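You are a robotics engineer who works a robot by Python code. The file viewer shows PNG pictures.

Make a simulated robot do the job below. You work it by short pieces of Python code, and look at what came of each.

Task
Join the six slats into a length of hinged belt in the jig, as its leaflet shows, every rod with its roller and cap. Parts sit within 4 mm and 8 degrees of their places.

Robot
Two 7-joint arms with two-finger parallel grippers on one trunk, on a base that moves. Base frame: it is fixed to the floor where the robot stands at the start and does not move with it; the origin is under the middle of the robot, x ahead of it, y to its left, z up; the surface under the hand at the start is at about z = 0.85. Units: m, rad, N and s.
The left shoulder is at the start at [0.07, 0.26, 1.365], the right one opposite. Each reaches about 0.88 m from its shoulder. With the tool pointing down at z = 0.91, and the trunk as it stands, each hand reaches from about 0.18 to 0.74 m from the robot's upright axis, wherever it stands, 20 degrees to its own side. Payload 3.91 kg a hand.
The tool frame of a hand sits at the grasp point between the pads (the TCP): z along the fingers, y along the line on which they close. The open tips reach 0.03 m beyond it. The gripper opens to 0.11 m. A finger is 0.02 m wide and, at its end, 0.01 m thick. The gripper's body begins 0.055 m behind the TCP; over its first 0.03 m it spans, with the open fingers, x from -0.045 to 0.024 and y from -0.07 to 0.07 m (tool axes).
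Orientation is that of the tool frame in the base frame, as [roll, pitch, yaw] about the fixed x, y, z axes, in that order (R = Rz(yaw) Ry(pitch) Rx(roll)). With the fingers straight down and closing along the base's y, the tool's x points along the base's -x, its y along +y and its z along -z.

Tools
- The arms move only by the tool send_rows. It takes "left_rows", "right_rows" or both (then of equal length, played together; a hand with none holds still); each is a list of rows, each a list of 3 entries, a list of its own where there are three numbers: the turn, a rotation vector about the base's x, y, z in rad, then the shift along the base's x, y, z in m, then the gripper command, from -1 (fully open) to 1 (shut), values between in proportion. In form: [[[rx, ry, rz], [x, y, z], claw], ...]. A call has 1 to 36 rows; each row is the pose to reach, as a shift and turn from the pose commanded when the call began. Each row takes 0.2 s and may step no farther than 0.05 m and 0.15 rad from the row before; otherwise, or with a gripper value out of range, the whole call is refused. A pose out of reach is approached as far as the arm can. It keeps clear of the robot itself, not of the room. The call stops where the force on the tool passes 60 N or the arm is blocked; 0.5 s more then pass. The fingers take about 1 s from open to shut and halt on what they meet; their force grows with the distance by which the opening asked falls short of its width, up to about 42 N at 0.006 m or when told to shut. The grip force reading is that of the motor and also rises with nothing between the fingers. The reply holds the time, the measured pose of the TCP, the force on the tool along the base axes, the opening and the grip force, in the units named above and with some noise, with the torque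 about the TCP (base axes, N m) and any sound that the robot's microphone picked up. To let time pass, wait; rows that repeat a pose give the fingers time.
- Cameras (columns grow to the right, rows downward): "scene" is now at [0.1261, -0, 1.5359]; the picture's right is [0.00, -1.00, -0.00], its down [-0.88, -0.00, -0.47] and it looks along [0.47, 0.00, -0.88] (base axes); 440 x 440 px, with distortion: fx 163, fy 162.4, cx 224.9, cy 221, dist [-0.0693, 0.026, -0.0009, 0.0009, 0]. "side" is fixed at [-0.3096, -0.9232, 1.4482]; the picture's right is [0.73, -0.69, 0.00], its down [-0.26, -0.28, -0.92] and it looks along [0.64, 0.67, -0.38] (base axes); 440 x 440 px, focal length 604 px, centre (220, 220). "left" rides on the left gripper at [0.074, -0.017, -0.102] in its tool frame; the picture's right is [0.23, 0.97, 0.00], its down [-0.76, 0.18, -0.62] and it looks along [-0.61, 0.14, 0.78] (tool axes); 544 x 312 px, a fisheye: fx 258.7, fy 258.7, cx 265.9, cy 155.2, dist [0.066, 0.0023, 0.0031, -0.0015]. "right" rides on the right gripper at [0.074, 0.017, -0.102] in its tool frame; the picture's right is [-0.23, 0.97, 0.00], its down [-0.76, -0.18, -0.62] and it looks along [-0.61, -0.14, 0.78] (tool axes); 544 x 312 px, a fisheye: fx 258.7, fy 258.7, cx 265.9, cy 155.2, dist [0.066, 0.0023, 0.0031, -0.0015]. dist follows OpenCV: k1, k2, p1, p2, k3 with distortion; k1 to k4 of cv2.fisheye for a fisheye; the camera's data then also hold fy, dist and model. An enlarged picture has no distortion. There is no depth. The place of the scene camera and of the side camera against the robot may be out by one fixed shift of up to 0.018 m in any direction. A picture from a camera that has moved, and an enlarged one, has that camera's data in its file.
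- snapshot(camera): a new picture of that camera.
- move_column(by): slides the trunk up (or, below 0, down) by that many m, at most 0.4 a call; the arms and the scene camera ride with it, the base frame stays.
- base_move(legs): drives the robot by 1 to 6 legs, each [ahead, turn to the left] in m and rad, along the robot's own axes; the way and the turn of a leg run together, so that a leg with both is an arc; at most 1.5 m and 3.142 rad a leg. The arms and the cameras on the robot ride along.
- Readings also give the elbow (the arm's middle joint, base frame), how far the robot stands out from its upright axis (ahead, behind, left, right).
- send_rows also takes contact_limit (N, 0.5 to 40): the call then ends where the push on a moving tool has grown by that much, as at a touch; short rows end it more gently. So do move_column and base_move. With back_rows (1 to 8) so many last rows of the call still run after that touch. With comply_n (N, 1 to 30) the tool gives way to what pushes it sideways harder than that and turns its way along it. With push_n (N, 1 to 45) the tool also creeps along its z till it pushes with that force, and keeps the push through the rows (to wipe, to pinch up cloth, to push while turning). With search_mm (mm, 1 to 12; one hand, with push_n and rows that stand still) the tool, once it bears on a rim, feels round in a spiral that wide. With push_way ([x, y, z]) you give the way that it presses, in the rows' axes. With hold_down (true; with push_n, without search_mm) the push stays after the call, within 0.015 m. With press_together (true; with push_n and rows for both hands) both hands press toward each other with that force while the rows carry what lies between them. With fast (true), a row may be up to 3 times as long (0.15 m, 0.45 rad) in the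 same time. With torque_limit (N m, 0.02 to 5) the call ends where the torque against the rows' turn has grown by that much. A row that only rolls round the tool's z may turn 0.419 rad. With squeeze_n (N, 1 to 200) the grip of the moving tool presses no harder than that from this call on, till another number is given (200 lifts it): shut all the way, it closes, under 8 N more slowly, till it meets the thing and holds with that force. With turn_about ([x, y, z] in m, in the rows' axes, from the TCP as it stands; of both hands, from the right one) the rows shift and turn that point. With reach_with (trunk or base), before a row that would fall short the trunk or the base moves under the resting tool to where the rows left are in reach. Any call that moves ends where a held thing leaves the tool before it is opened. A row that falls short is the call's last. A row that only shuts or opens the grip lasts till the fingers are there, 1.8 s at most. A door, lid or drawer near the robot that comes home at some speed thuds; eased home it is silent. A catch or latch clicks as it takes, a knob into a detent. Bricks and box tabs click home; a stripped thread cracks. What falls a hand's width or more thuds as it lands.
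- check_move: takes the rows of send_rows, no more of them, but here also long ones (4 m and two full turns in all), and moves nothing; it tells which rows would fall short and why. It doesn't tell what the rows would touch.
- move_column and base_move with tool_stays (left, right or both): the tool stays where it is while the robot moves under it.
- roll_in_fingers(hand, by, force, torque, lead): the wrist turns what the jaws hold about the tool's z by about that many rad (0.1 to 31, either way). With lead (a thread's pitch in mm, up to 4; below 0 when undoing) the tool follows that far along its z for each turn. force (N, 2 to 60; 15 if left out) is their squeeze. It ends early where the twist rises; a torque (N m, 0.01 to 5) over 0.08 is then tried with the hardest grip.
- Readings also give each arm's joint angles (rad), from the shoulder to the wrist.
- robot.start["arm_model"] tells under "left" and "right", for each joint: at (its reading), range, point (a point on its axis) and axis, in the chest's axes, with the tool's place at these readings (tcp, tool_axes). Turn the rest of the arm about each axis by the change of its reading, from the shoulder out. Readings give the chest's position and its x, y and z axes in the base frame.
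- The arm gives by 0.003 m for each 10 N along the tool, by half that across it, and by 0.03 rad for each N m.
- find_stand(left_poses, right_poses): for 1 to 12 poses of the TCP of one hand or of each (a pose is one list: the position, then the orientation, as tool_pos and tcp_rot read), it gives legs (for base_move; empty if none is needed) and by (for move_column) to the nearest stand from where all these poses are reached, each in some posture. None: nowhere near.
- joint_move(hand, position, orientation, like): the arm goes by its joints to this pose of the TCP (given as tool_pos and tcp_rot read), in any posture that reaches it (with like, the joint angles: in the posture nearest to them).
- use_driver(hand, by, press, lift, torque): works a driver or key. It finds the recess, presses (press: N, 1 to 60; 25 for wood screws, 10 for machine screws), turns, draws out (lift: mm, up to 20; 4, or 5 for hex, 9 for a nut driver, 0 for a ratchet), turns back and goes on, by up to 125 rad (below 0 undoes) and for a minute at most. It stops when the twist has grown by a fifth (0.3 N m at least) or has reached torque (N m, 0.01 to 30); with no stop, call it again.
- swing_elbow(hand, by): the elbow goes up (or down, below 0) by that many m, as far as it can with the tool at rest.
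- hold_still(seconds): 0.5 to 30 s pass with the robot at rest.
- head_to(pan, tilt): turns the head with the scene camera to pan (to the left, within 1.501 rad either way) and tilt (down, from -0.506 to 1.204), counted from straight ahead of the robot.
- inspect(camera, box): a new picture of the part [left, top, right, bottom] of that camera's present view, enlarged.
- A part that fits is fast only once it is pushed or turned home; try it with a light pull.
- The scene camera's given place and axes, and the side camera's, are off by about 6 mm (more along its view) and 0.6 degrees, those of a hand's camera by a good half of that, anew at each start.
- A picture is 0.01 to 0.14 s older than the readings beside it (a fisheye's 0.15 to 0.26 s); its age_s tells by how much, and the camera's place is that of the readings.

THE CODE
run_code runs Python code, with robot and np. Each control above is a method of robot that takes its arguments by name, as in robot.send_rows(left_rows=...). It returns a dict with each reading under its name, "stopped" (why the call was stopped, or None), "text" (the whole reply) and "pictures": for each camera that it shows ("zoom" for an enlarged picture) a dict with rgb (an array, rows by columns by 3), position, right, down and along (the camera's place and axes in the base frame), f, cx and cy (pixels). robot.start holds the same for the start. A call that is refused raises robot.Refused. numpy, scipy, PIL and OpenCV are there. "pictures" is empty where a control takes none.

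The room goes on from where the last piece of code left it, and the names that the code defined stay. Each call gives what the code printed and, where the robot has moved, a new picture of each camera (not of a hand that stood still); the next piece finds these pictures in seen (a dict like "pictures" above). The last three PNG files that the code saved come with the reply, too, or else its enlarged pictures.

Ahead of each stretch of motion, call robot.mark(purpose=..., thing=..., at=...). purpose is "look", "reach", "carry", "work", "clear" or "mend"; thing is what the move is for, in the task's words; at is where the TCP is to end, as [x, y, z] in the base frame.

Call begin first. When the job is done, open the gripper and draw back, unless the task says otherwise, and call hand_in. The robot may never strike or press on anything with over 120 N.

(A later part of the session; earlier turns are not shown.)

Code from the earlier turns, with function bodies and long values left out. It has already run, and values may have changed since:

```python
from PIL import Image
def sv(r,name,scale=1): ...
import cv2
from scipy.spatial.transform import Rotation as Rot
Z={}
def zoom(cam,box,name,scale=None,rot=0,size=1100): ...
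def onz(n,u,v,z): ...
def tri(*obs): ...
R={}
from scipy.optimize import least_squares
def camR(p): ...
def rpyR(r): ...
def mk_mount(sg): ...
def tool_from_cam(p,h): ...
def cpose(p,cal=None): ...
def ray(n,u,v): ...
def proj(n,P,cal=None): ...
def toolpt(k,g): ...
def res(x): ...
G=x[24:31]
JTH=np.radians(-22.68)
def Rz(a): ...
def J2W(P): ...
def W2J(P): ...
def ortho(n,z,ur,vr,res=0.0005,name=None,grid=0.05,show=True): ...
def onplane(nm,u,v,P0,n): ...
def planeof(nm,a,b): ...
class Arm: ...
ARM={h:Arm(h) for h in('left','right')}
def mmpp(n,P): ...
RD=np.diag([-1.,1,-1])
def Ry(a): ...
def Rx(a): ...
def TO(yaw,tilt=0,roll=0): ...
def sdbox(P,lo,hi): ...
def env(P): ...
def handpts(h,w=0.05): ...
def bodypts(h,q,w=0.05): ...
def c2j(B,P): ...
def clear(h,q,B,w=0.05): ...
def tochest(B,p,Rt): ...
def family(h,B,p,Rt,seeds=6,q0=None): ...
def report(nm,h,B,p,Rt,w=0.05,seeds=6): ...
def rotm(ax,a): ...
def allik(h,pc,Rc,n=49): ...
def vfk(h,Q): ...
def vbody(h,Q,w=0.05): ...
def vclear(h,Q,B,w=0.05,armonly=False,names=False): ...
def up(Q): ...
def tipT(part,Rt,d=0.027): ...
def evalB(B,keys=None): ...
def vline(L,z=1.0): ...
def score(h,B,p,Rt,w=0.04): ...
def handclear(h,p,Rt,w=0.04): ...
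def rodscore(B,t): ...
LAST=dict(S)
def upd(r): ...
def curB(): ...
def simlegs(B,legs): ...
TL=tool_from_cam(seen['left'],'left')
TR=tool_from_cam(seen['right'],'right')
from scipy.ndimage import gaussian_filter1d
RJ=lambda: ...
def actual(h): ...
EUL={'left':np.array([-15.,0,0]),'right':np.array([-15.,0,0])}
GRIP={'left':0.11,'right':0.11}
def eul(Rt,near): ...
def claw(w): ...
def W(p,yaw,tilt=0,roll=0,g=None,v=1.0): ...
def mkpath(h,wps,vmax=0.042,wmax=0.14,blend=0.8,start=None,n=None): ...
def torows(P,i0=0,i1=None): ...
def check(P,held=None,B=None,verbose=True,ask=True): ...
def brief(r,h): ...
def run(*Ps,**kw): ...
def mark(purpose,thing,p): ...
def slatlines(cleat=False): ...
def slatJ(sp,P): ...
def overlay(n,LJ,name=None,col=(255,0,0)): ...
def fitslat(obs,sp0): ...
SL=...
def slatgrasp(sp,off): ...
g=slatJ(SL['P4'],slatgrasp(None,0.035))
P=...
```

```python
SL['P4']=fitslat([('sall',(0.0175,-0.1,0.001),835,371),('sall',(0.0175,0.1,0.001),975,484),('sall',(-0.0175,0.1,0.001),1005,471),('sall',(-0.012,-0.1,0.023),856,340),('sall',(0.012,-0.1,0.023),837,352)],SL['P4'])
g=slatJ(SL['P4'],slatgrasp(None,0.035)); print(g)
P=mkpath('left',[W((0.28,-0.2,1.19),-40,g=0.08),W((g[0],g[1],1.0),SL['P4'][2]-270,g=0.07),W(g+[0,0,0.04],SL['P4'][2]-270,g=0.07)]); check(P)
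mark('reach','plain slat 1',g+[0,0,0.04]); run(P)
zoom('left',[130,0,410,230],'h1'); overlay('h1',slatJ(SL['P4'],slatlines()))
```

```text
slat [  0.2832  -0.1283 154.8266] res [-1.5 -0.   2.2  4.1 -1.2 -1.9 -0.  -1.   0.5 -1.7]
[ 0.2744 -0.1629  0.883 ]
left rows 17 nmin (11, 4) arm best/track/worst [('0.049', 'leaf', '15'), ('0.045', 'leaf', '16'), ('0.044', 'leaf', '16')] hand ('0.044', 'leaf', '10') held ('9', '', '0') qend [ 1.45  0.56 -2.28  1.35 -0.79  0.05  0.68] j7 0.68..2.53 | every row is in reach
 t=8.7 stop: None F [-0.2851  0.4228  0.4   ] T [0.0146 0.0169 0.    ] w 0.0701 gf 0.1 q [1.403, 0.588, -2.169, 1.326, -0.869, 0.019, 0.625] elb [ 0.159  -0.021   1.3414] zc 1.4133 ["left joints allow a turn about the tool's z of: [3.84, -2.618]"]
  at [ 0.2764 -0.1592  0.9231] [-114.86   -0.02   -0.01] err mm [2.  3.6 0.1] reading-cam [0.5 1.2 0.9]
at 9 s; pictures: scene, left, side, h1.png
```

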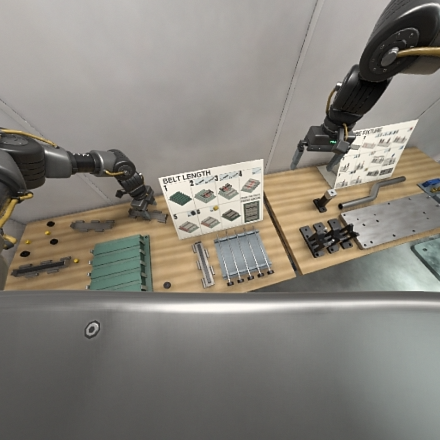

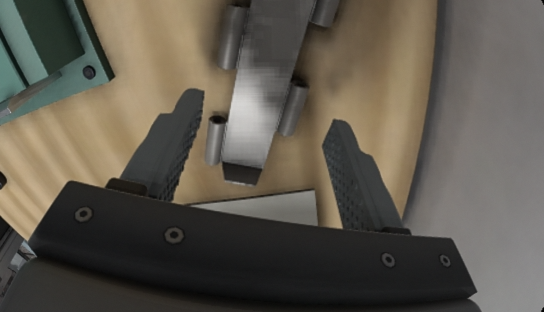

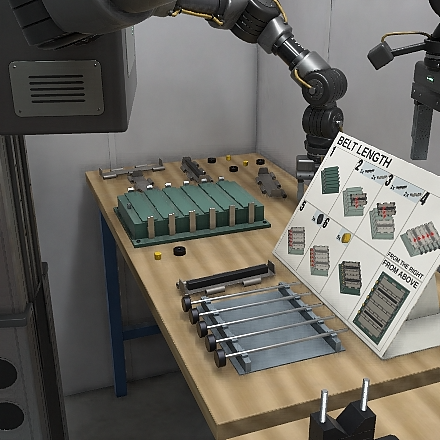

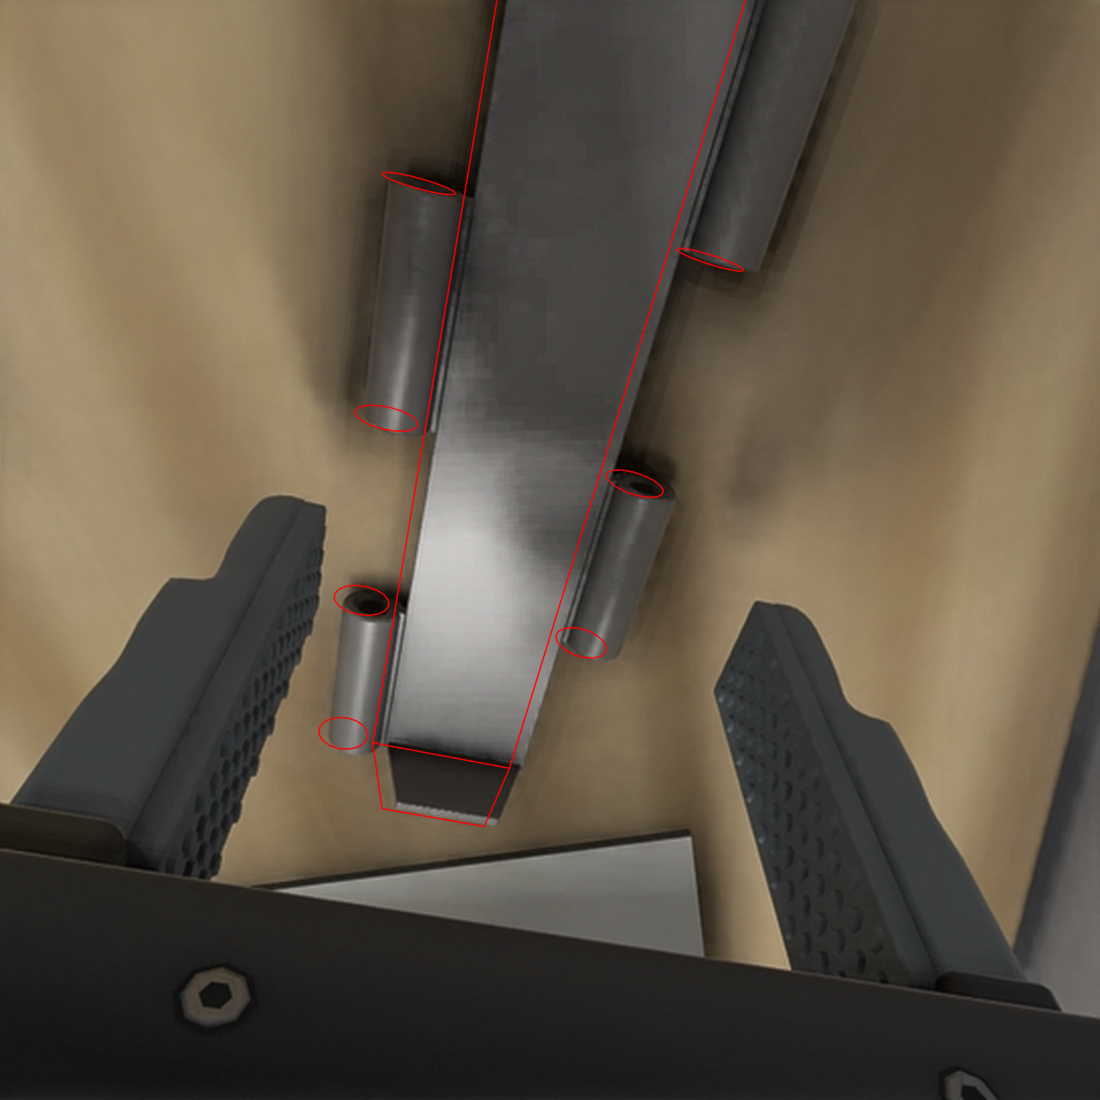

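```python
from scipy.spatial import ConvexHull
from scipy.ndimage import map_coordinates
class Poly:
    def __init__(s,V,edges=True):
        s.V=np.array(V,float); H=ConvexHull(s.V); s.N=H.equations[:,:3]; s.d=H.equations[:,3]; s.E=[]
        for i,sx in enumerate(H.simplices):
            for k,j in enumerate(H.neighbors[i]):
                if edges and j>i and s.N[i]@s.N[j]<0.99: s.E.append([s.V[m] for a,m in enumerate(sx) if a!=k])
    def hit(s,o,D,sh=0.00015):
        num=-(s.N@o+s.d+sh); den=D@s.N.T; den=np.where(np.abs(den)<1e-12,1e-12,den); t=num/den
        t0=np.where(den<0,t,-9).max(1); t1=np.where(den>0,t,9).min(1); return np.where((t0<t1)&(t1>0),t0,9)
    def samples(s,o,step):
        P=[];T=[]
        for a,b in s.E:
            L=np.linalg.norm(b-a); n=max(int(L/step),1); P.append(a+(b-a)*((np.arange(n)+.5)/n)[:,None]); T.append(np.tile((b-a)/L,(n,1)))
        return (np.vstack(P),np.vstack(T)) if P else (np.zeros((0,3)),)*2
def Box(lo,hi,edges=True): return Poly([(x,y,z) for x in(lo[0],hi[0]) for y in(lo[1],hi[1]) for z in(lo[2],hi[2])],edges)
class Cyl:
    def __init__(s,c,ax,r,hl,rings=None,sil=True):
        s.c=np.array(c,float); s.a=np.eye(3)[ax]; s.e1=np.eye(3)[(ax+1)%3]; s.e2=np.eye(3)[(ax+2)%3]; s.r=r; s.hl=hl; s.rings=[(-hl,r),(hl,r)] if rings is None else rings; s.sil=sil
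    def hit(s,o,D,sh=0.00015):
        q=o-s.c; qa=q@s.a; qr=q-qa*s.a; da=D@s.a; dr=D-np.outer(da,s.a); A=(dr**2).sum(1)+1e-15; Bq=dr@qr; C=qr@qr-(s.r-sh)**2; dis=Bq**2-A*C; sq=np.sqrt(np.maximum(dis,0))
        da=np.where(np.abs(da)<1e-12,1e-12,da); ta=(-(s.hl-sh)-qa)/da; tb=((s.hl-sh)-qa)/da
        t0=np.maximum((-Bq-sq)/A,np.minimum(ta,tb)); t1=np.minimum((-Bq+sq)/A,np.maximum(ta,tb)); return np.where((dis>0)&(t0<t1)&(t1>0),t0,9)
    def samples(s,o,step):
        P=[np.zeros((0,3))];T=[np.zeros((0,3))]; q=o-s.c; x,y=q@s.e1,q@s.e2; d=np.hypot(x,y)
        if d>s.r*1.02 and s.sil:
            n=max(int(2*s.hl/step),3); t=((np.arange(n)+.5)/n*2-1)*(s.hl-0.0007)
            for sg in(1,-1):
                a=np.arctan2(y,x)+sg*np.arccos(s.r/d); P.append(s.c+s.r*(np.cos(a)*s.e1+np.sin(a)*s.e2)+np.outer(t,s.a)); T.append(np.tile(s.a,(n,1)))
        for h,r in s.rings:
            n=max(int(2*np.pi*r/step),16); a=np.arange(n)*2*np.pi/n
            P.append(s.c+h*s.a+r*(np.outer(np.cos(a),s.e1)+np.outer(np.sin(a),s.e2))); T.append(np.outer(-np.sin(a),s.e1)+np.outer(np.cos(a),s.e2))
        return np.vstack(P),np.vstack(T)
def slatprims(cleat=False):
    L=[Box((-0.0175,-0.1,-0.001),(0.0175,0.1,0.001))]
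    for y0,y1 in((-0.1,-0.098),(0.098,0.1)): L.append(Poly([(sx*w,y,z) for sx in(1,-1) for y in(y0,y1) for w,z in((0.017,0.001),(0.012,0.0225))]))
    for x,ys in((0.025,(-0.0803,0,0.0803)),(-0.025,(-0.04,0.04))):
        for y in ys:
            L.append(Cyl((x,y,0),1,0.006,0.0195,rings=[(-0.0195,0.0058),(0.0195,0.0058)])); L.append(Box((min(x*0.7,x),y-0.0195,-0.001),(max(x*0.7,x),y+0.0195,0.001),False))
    if cleat: L.append(Box((-0.006,-0.09,0.001),(0.006,0.09,0.015)))
    return L
def jigprims():
    L=[Box((-0.162,-0.1,0.86),(0.162,0.1,0.9)),Box((-0.172,-0.1235,0.85),(0.172,0.1235,0.86)),Cyl((-0.152,0,0.906),2,0.004,0.006,rings=[])]
    for k in range(6):
        c=(k-2.5)*0.05; L.append(Box((c-0.0178,-0.1,0.9),(c+0.0178,0.1,0.904)))
        for sg in(1,-1): L.append(Poly([(c+a,sg*y,z) for a in(-0.007,0.007) for y,z in((0.101,0.86),(0.107,0.86),(0.107,0.9145),(0.1045,0.9145),(0.101,0.909))]))
    return L
def handprims(w):
    L=[Box((-0.024,-0.06,-0.087),(0.0245,0.06,-0.0545),False),Box((-0.045,-0.06,-0.125),(0.026,0.06,-0.085),False)]
    for sg in(1,-1): L+=[Box((-0.0115,sg*(w/2+0.0055)-0.0062,-0.056),(0.0115,sg*(w/2+0.0055)+0.0062,0.031),False),Box((-0.0125,sg*(w/2+0.009)-0.0095,-0.056),(0.0125,sg*(w/2+0.009)+0.0095,0.002),False)]
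    return L
PR={'plain':slatprims(),'cleat':slatprims(True),'jig':jigprims(),
    'roller':[Cyl((0,0,0),2,0.014,0.006,rings=[(-0.006,0.0138),(0.006,0.0138),(0.006,0.0041),(-0.006,0.0041)])],
    'cap':[Cyl((0,0,0),2,0.0075,0.007,rings=[(-0.007,0.0075),(0.0065,0.0071)])],
    'rod':[Cyl((0,-0.006,0),1,0.014,0.006,rings=[(-0.006,0.0138),(0.006,0.0138)]),Cyl((0,0.1115,0),1,0.003,0.1115,rings=[])]}
def camJ(p,cal=None):
    o,Rc=cpose(p,cal); return W2J(o),RJ().T@Rc
def pj(p,P,cam):
    q=(P-cam[0])@cam[1]; return np.c_[q[:,0]/q[:,2]*p['f']+p['cx'],q[:,1]/q[:,2]*p['f']+p['cy']],q[:,2]
def toolJ(p):
    t,Rt=tool_from_cam(p,p['cam']); return RJ().T@Rt,W2J(t)
def vis_samples(p,objs,occ,cam,step):
    out=[]; H,Wd=p['rgb'].shape[:2]; allo=list(objs)+list(occ)
    if p['cam'] in ARM: allo.append((handprims(p['w']),*toolJ(p)))
    for prims,Ro,to in objs:
        oo=Ro.T@(cam[0]-to); S_=[q.samples(oo,step) for q in prims]; P=np.vstack([a for a,b in S_]); T=np.vstack([b for a,b in S_]); PJ=P@Ro.T+to
        uv,z=pj(p,PJ,cam); ok=(z>0.01)&(uv[:,0]>4)&(uv[:,0]<Wd-4)&(uv[:,1]>4)&(uv[:,1]<H-4); P,T,PJ=P[ok],T[ok],PJ[ok]
        D=PJ-cam[0]; L=np.linalg.norm(D,axis=1); D=D/L[:,None]; ok=np.ones(len(P),bool)
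        for pr2,R2,t2 in allo:
            o2=R2.T@(cam[0]-t2); D2=D@R2
            for q in pr2: ok&=q.hit(o2,D2)>L-0.0002
        out.append((P[ok],T[ok]))
    return out
def edgesearch(p,uv,nv,rg):
    if 'img' not in p: p['img']=cv2.GaussianBlur(np.sqrt(p['rgb'].astype('f4'))*16,(0,0),0.6)
    ts=np.arange(-rg-1,rg+1.01,0.5); tv=np.c_[-nv[:,1],nv[:,0]]; prof=0
    for k in(-2,-1,0,1,2):
        X=uv[:,None]+ts[None,:,None]*nv[:,None]+k*0.8*tv[:,None]-0.5
        prof=prof+cv2.remap(p['img'],X[...,0].astype('f4'),X[...,1].astype('f4'),cv2.INTER_LINEAR,borderMode=cv2.BORDER_REPLICATE)/5
    g=np.linalg.norm(prof[:,2:]-prof[:,:-2],axis=-1); ts=ts[1:-1]
    pk=(g[:,1:-1]>=g[:,:-2])&(g[:,1:-1]>=g[:,2:]); sc=np.sqrt(g[:,1:-1])*np.exp(-0.5*(ts[1:-1]/(0.7*rg))**2)*pk; i=sc.argmax(1)+1; a=np.arange(len(g))
    g0,g1,g2=g[a,i-1],g[a,i],g[a,i+1]; off=ts[i]+0.25*(g0-g2)/np.minimum(g0-2*g1+g2,-1e-6)
    return off,np.where(sc.max(1)>0,np.clip((g1-4)/12,0,1),0)
def efit(pics,model,x0,sig,occ=lambda p:[],ranges=(10,6,4,2.5,2),step=0.002,calf=None,show=None,quiet=False):
    x=np.array(x0,float); x0=x.copy(); sig=np.array(sig,float); pics=[Z[n] if isinstance(n,str) else n for n in pics]
    for rg in ranges:
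        M=[]
        for p in pics:
            cam=camJ(p,calf(x,p) if calf else None); objs=model(x,p); ms=[]
            for (pr,Ro,to),(P,T) in zip(objs,vis_samples(p,objs,occ(p),cam,step)):
                if not len(P): ms.append(None); continue
                uv,_=pj(p,P@Ro.T+to,cam); t=pj(p,(P+1e-4*T)@Ro.T+to,cam)[0]-uv; t/=np.linalg.norm(t,axis=1)[:,None]+1e-12; nv=np.c_[t[:,1],-t[:,0]]
                off,wt=edgesearch(p,uv,nv,rg); ms.append((P,nv,uv+off[:,None]*nv,wt))
            M.append(ms)
        def f(y):
            xx=x0+y*sig; r=[]
            for p,ms in zip(pics,M):
                cam=camJ(p,calf(xx,p) if calf else None)
                for (pr,Ro,to),m in zip(model(xx,p),ms):
                    if m is not None:
                        e=((pj(p,m[0]@Ro.T+to,cam)[0]-m[2])*m[1]).sum(1); c=max(rg/4,0.6); r.append(m[3]*np.sign(e)*c*np.sqrt(np.log1p((e/c)**2))/1.5)
            return np.concatenate(r+[y])
        s=least_squares(f,(x-x0)/sig,diff_step=None,max_nfev=15); x=x0+s.x*sig
    sd=np.sqrt(np.diag(np.linalg.inv(s.jac.T@s.jac)))*sig
    if not quiet: print('fit',x,'sd',sd,'n',len(s.fun),'rms %.2f'%(1.5*np.sqrt(np.mean(s.fun**2))))
    for p,nm in zip(pics,show or []):
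        if nm: draw(p,model(x,p),occ(p),nm,calf(x,p) if calf else None)
    return x
def draw(p,objs,occ,nm,cal=None,step=0.001):
    p=Z[p] if isinstance(p,str) else p
    s=p['s']; im=np.array(Image.fromarray(p['rgb']).resize((int(round(p['rgb'].shape[1]*s)),int(round(p['rgb'].shape[0]*s))),Image.LANCZOS)); cam=camJ(p,cal)
    for (pr,Ro,to),(P,T) in zip(objs,vis_samples(p,objs,occ,cam,step)):
        if len(P):
            for q in pj(p,P@Ro.T+to,cam)[0]*s-0.5: cv2.circle(im,tuple(int(t) for t in np.round(q*8)),7,(255,0,0),-1,cv2.LINE_AA,3)
    Image.fromarray(im).save(nm+'.png')
_zoom=zoom
def zoom(cam,box,name,save=True,size=1100):
    r=robot.inspect(camera=cam,box=[int(round(b)) for b in box]); p=dict(r['pictures']['zoom']); p['s']=size/max(p['rgb'].shape[:2]); p['cam']=cam
    if cam in ARM: p['w']=LAST[cam+'_grip_width']
    if save: Image.fromarray(p['rgb']).resize((size,size),Image.LANCZOS).save(name+'.png')
    Z[name]=p; return p
for k,p in Z.items():
    if p['cam'] in ARM: p['w']=0.07 if k=='h1' else 0.11
def slatobj(x,kind='plain'): return (PR[kind],Rz(np.radians(x[2])),np.array([x[0],x[1],x[3] if len(x)>3 else 0.856]))
JIG=(PR['jig'],np.eye(3),np.zeros(3))
x=efit(['h1'],lambda x,p:[slatobj(x)],np.r_[SL['P4']+[0.002,-0.001,0.3],0.856],[.003,.003,1,.002],show=['a'])
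zoom('left',[0,0,160,140],'h1j',False)
def jigobj(x): return (PR['jig'],Rz(np.radians(x[2])),np.array([x[0],x[1],x[3]]))
efit(['h1j'],lambda x,p:[jigobj(x)],[0,0,0,0],[.002,.002,.1,.002],show=['b'])
efit(['lj'],lambda x,p:[jigobj(x)],[0,0,0,0],[.002,.002,.3,.002],ranges=(4,3,2,1.5),show=['c'])
```

```text
fit [  0.2851  -0.1292 155.4662   0.8557] sd [0.0001 0.0001 0.0581 0.0002] n 473 rms 0.42
fit [-0.0027  0.0006 -0.0104 -0.0026] sd [0.0002 0.0002 0.0645 0.0002] n 499 rms 0.45
fit [ 0.0002  0.0006 -0.2463 -0.0006] sd [0.     0.0001 0.0261 0.0001] n 2754 rms 0.42
at 9 s; pictures: a.png, b.png, c.png
```

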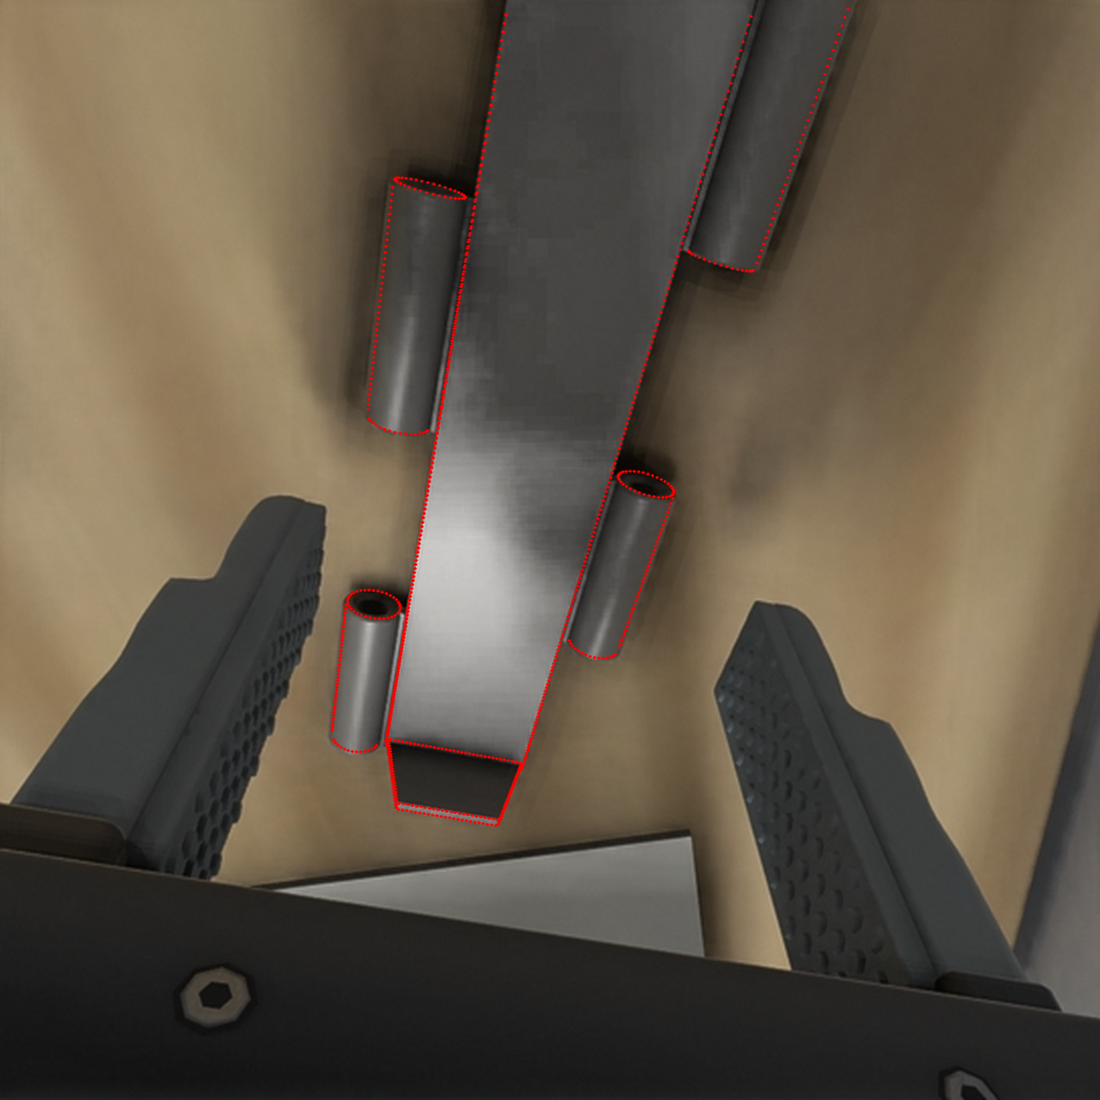

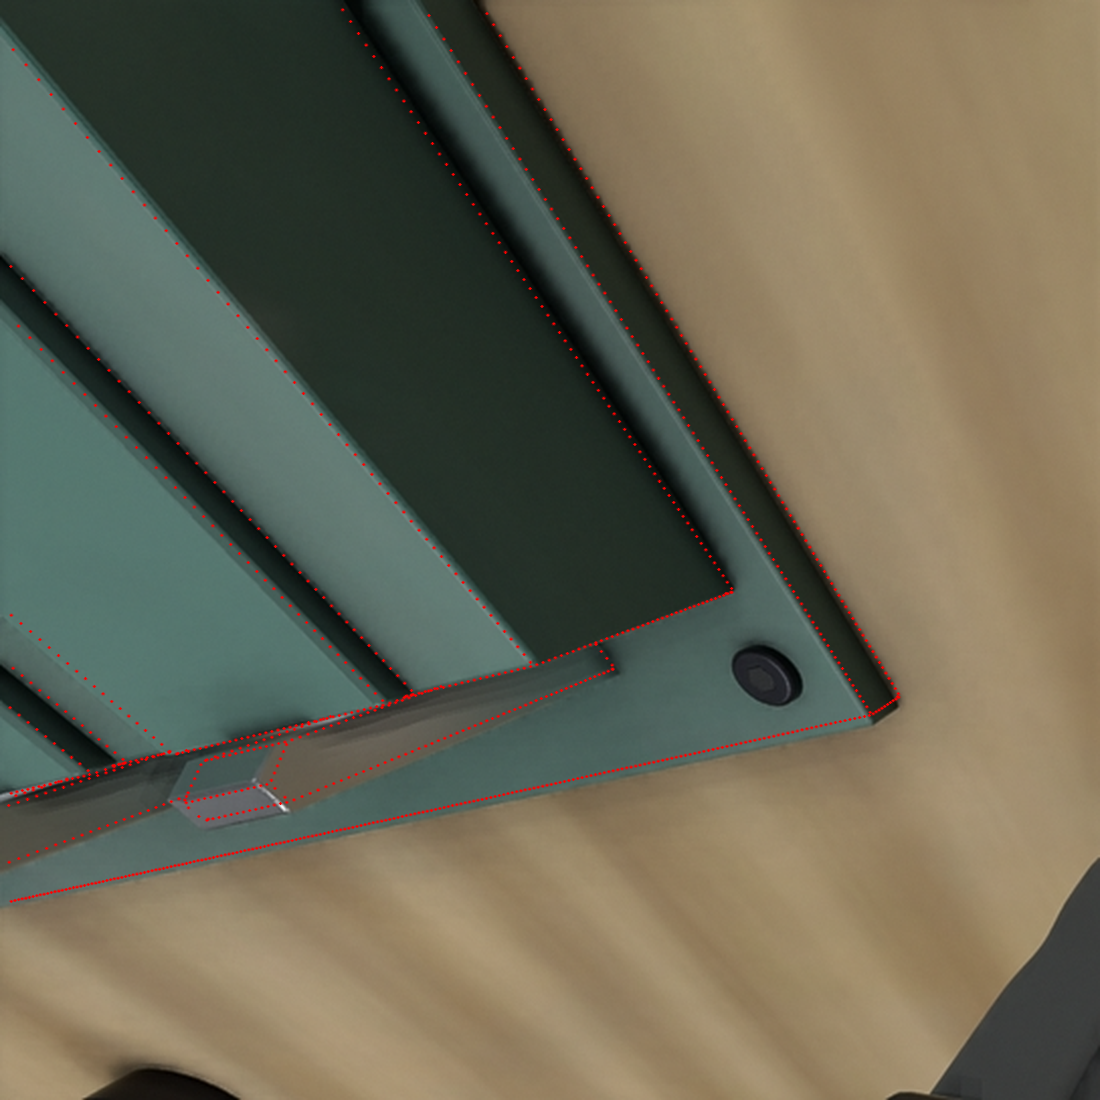

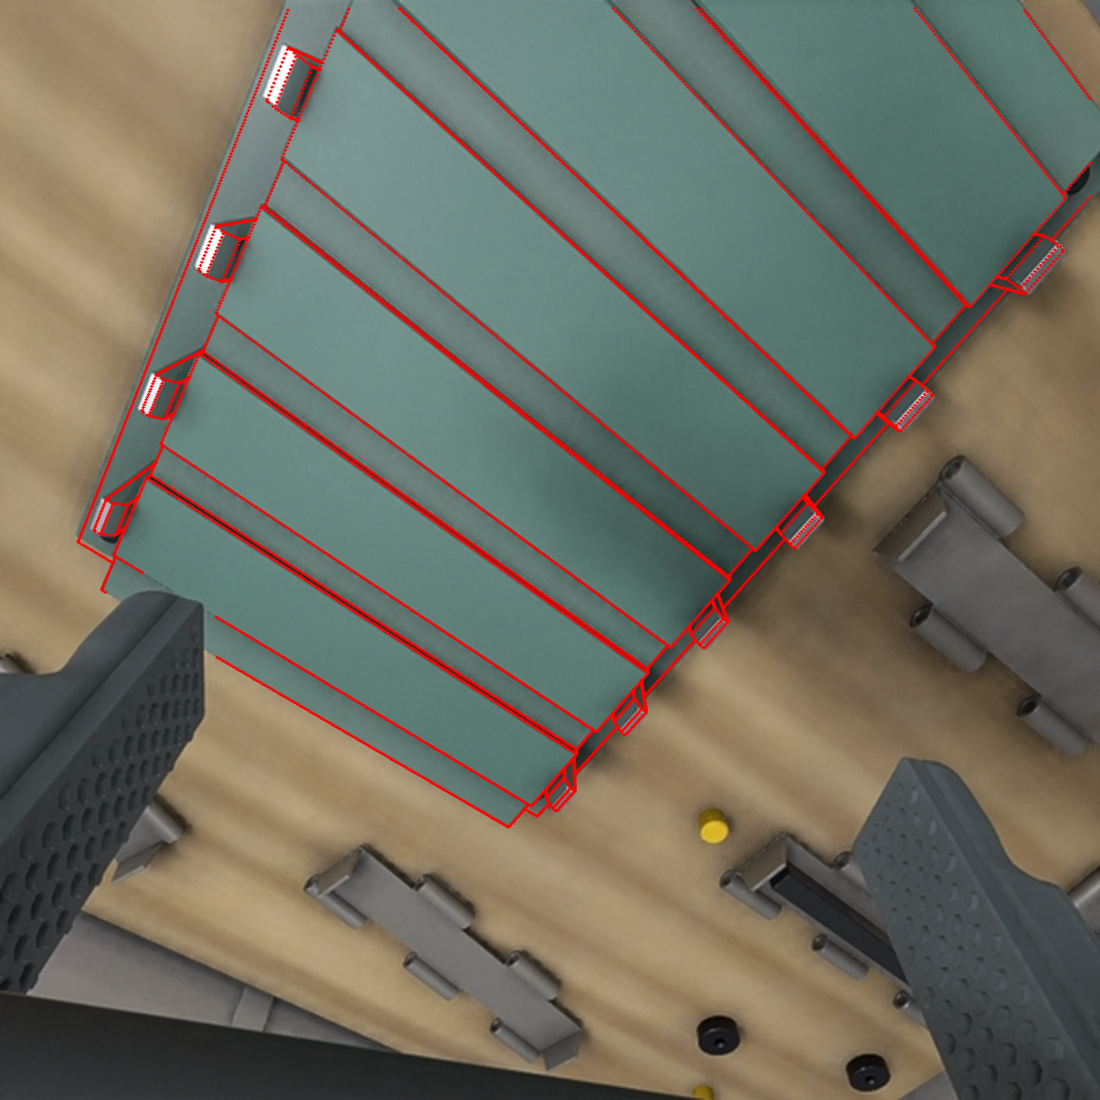

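```python
SL['P4']=x[:3].copy()
def addgrip(P,w,n=1):
    y=P['Y'][-1].copy(); y[6]=w; P['Y']=np.vstack([P['Y']]+[y]*n); return P
g=slatJ(SL['P4'],slatgrasp(None,0.035)); g[2]=0.8828; yaw=SL['P4'][2]-270
P=mkpath('left',[W(g+[0,0,0.02],yaw,g=0.062,v=0.5),W(g,yaw,v=0.3)],blend=0.6); addgrip(P,0.0); print(len(P['Y']))
mark('reach','plain slat 1',g); run(P)
zoom('left',[130,0,410,230],'h2')
x=efit(['h2'],lambda x,p:[slatobj(x)],np.r_[SL['P4'],0.856],[.003,.003,1,.002],show=['a'])
```

```text
6
 t=11.9 stop: None F [-0.3842 -0.3773  0.6   ] T [-0.0877  0.0284  0.    ] w 0.0491 gf 42.1 q [1.309, 0.534, -2.168, 1.197, -0.812, 0.037, 0.581] elb [ 0.1564 -0.0386  1.3085] zc 1.4125 ["left joints allow a turn about the tool's z of: [3.84, -2.793]"]
  at [ 0.2771 -0.1646  0.8812] [-114.84   -0.39   -0.14] err mm [ 0.3 -0.8 -1.6] reading-cam [ 0.6  0.9 -0.1]
fit [  0.2851  -0.1295 155.226    0.8585] sd [0.0001 0.0001 0.068  0.0002] n 316 rms 0.45
at 12 s; pictures: scene, left, side, h2.png, a.png
```

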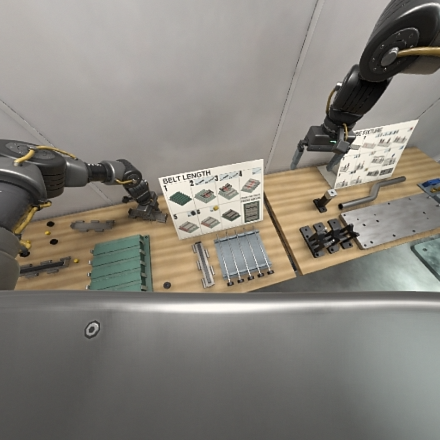

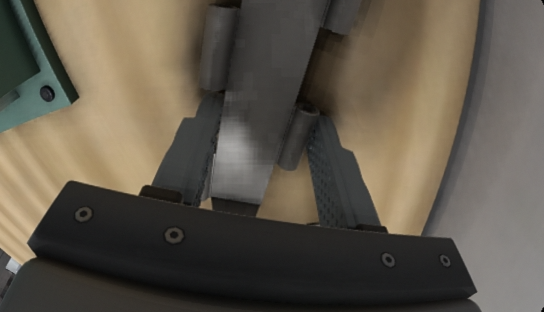

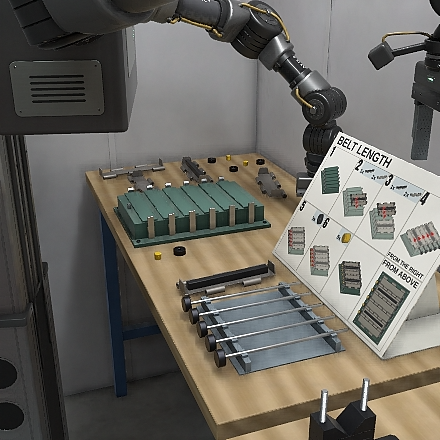

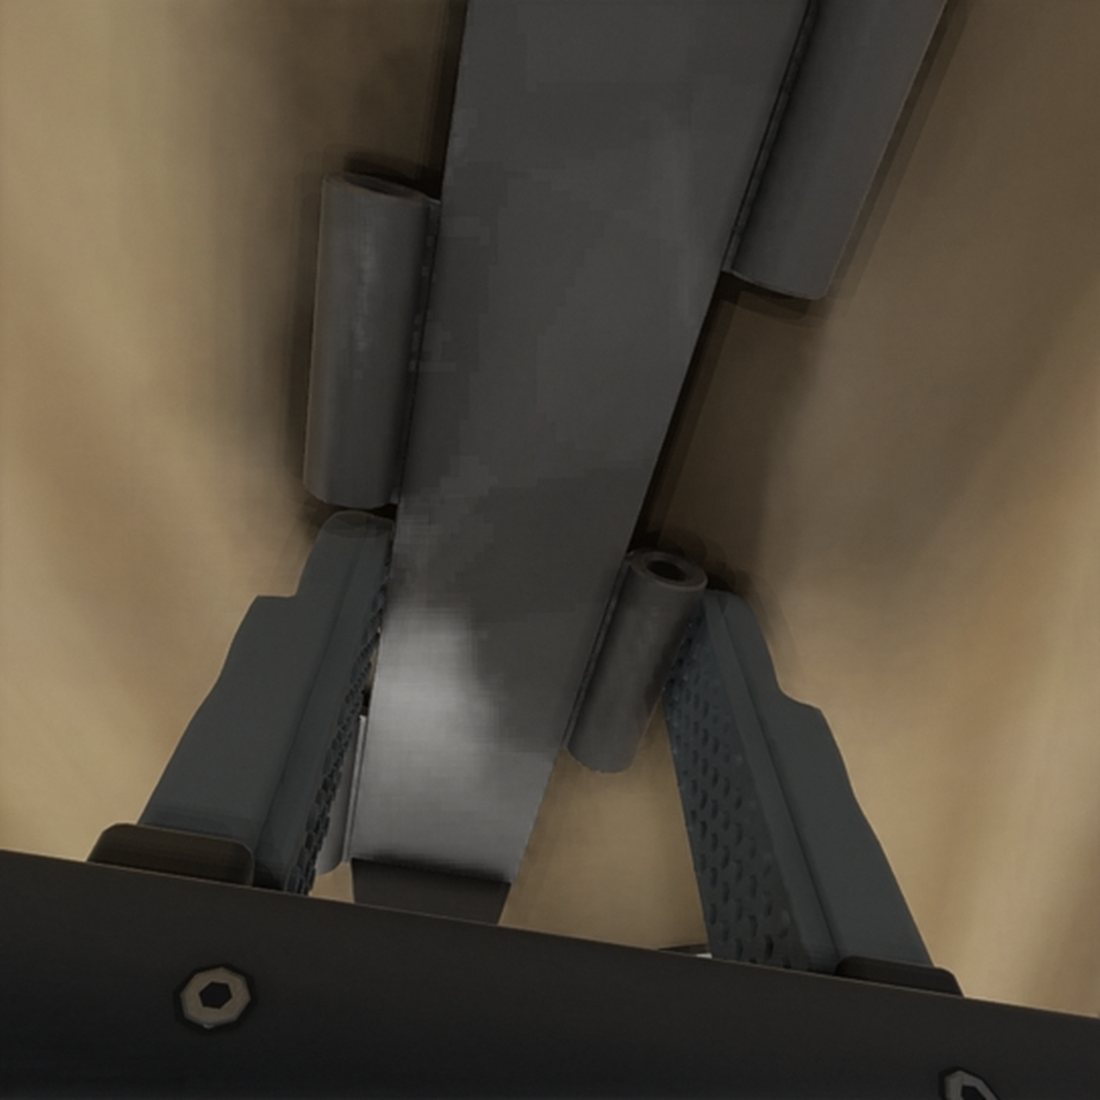

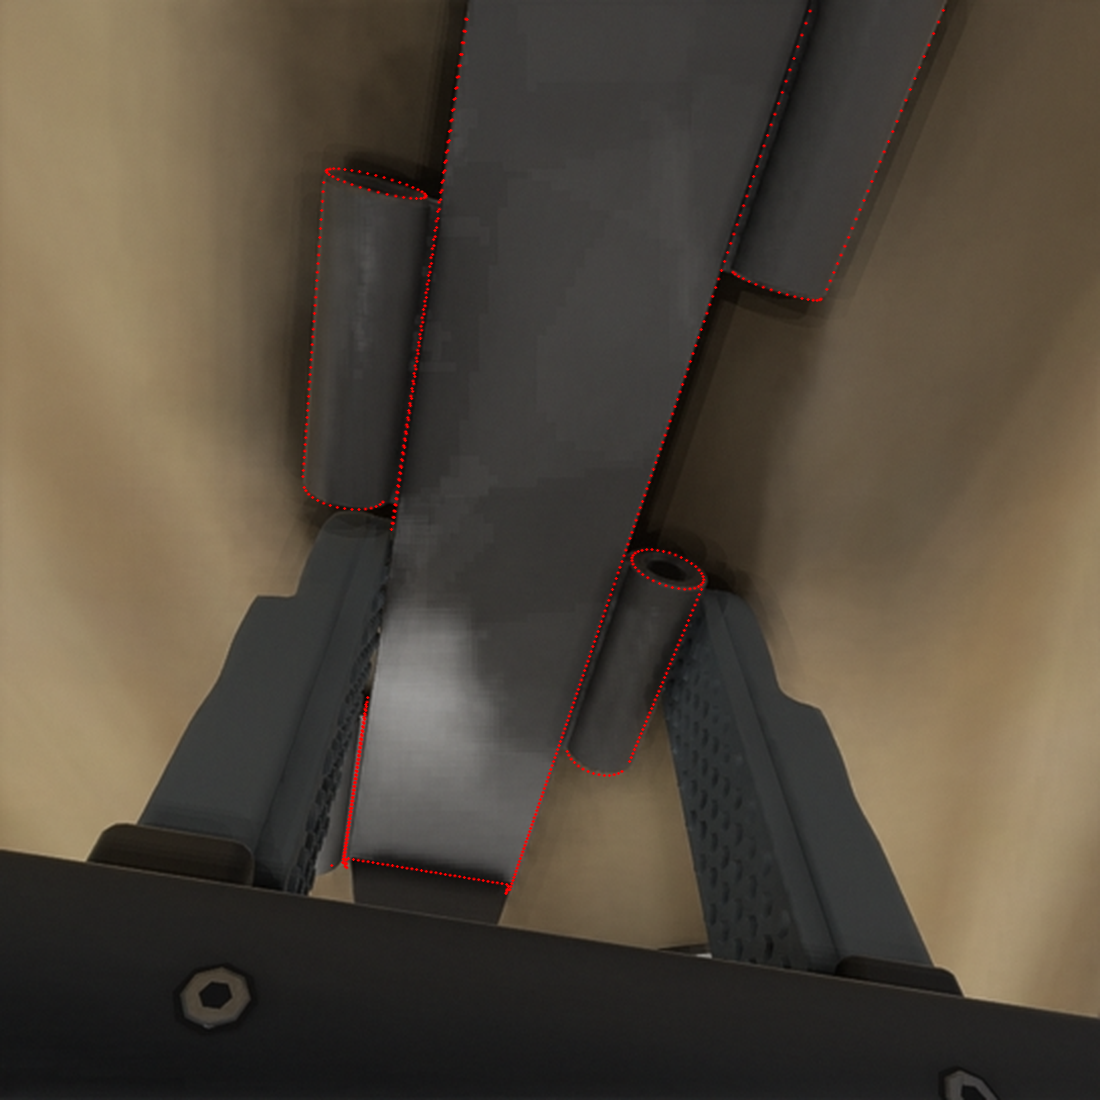

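```python
def obj6(kind,x): return (PR[kind],Rot.from_euler('ZYX',[x[2],x[4],x[5]],degrees=True).as_matrix(),np.array([x[0],x[1],x[3]]))
for n in('h1','h2'): efit([n],lambda x,p:[obj6('plain',x)],np.r_[SL['P4'],0.857,0,0],[.003,.003,1,.003,2,2])
zoom('left',[0,0,160,140],'h2j',False)
def jigparts(x):
    # x: u,v,yaw,z, base half v, base half u, block half u, land half, land top, post out, post top
    Rj=Rz(np.radians(x[2])); t=np.array([x[0],x[1],x[3]]); O=[]
    def add(prims,d): O.append((prims,Rj,t+Rj@np.array(d,float)))
    add([Box((-0.162,-0.1,0.86),(0.162,0.1,0.9)),Box((-0.172,-0.125,0.85),(0.172,0.125,0.86))],(0,0,0))
    add([Box(((k-2.5)*0.05-0.0178,-0.1,0.9),((k-2.5)*0.05+0.0178,0.1,0.904)) for k in range(6)],(0,0,x[4]))
    for sg in(1,-1): add([Poly([((k-2.5)*0.05+a,sg*y,z) for a in(-0.007,0.007) for y,z in((0.101,0.86),(0.107,0.86),(0.107,0.9145),(0.1035,0.9145),(0.101,0.909))]) for k in range(6)],(0,sg*x[5],x[6]))
    return O
for n,sh in(('h1j','a'),('h2j','b'),('dpost','c'),('dj',None),('lP34',None),('lj',None),('sj',None)):
    print(n,end=' '); efit([n],lambda x,p:jigparts(x),[0,0,0,0,0,0,0],[.003,.003,.2,.002,.001,.001,.002],show=[sh],ranges=(8,5,3,2,2) if n[0] in'hd' else (4,3,2,1.5))
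```

```text
fit [  0.2852  -0.1289 155.5102   0.8578   0.3543  -1.412 ] sd [0.0001 0.0001 0.0544 0.0003 0.5212 0.2248] n 475 rms 0.44
fit [  0.2851  -0.1294 155.3859   0.8586  -0.6023  -0.4083] sd [0.0001 0.0001 0.0587 0.0002 0.5558 0.1599] n 322 rms 0.37
h1j fit [-0.0033  0.0007 -0.091  -0.0036  0.0005 -0.0005  0.0012] sd [0.0003 0.0001 0.0551 0.0003 0.0001 0.0001 0.0004] n 494 rms 0.47
h2j fit [-0.0017  0.0004 -0.141  -0.0001 -0.      0.0006  0.0002] sd [0.0006 0.0002 0.0762 0.0005 0.001  0.0001 0.0012] n 241 rms 0.32
dpost fit [ 0.0011  0.0037 -0.0257 -0.0014  0.0001  0.0017  0.0002] sd [0.0005 0.0011 0.0545 0.0005 0.0001 0.0003 0.0002] n 927 rms 0.40
dj fit [ 0.0004  0.0016 -0.1659 -0.0006  0.0001  0.0017  0.0003] sd [0.0001 0.0005 0.0319 0.0002 0.0001 0.0002 0.0001] n 4216 rms 0.34
lP34 fit [-0.0009 -0.001  -0.3629  0.0007 -0.001   0.0007 -0.0007] sd [0.0001 0.0003 0.0311 0.0004 0.0003 0.0002 0.0004] n 1613 rms 0.32
lj fit [ 0.0002  0.0005 -0.2572 -0.0004 -0.0002  0.0009 -0.0011] sd [0.     0.0001 0.0251 0.0002 0.0002 0.0001 0.0005] n 2789 rms 0.41
sj fit [ 0.0006  0.0009 -0.1803 -0.0011  0.0002  0.0008  0.0008] sd [0.0001 0.0001 0.0228 0.0003 0.0002 0.0001 0.0003] n 4257 rms 0.29
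at 12 s; pictures: a.png, b.png, c.png
```

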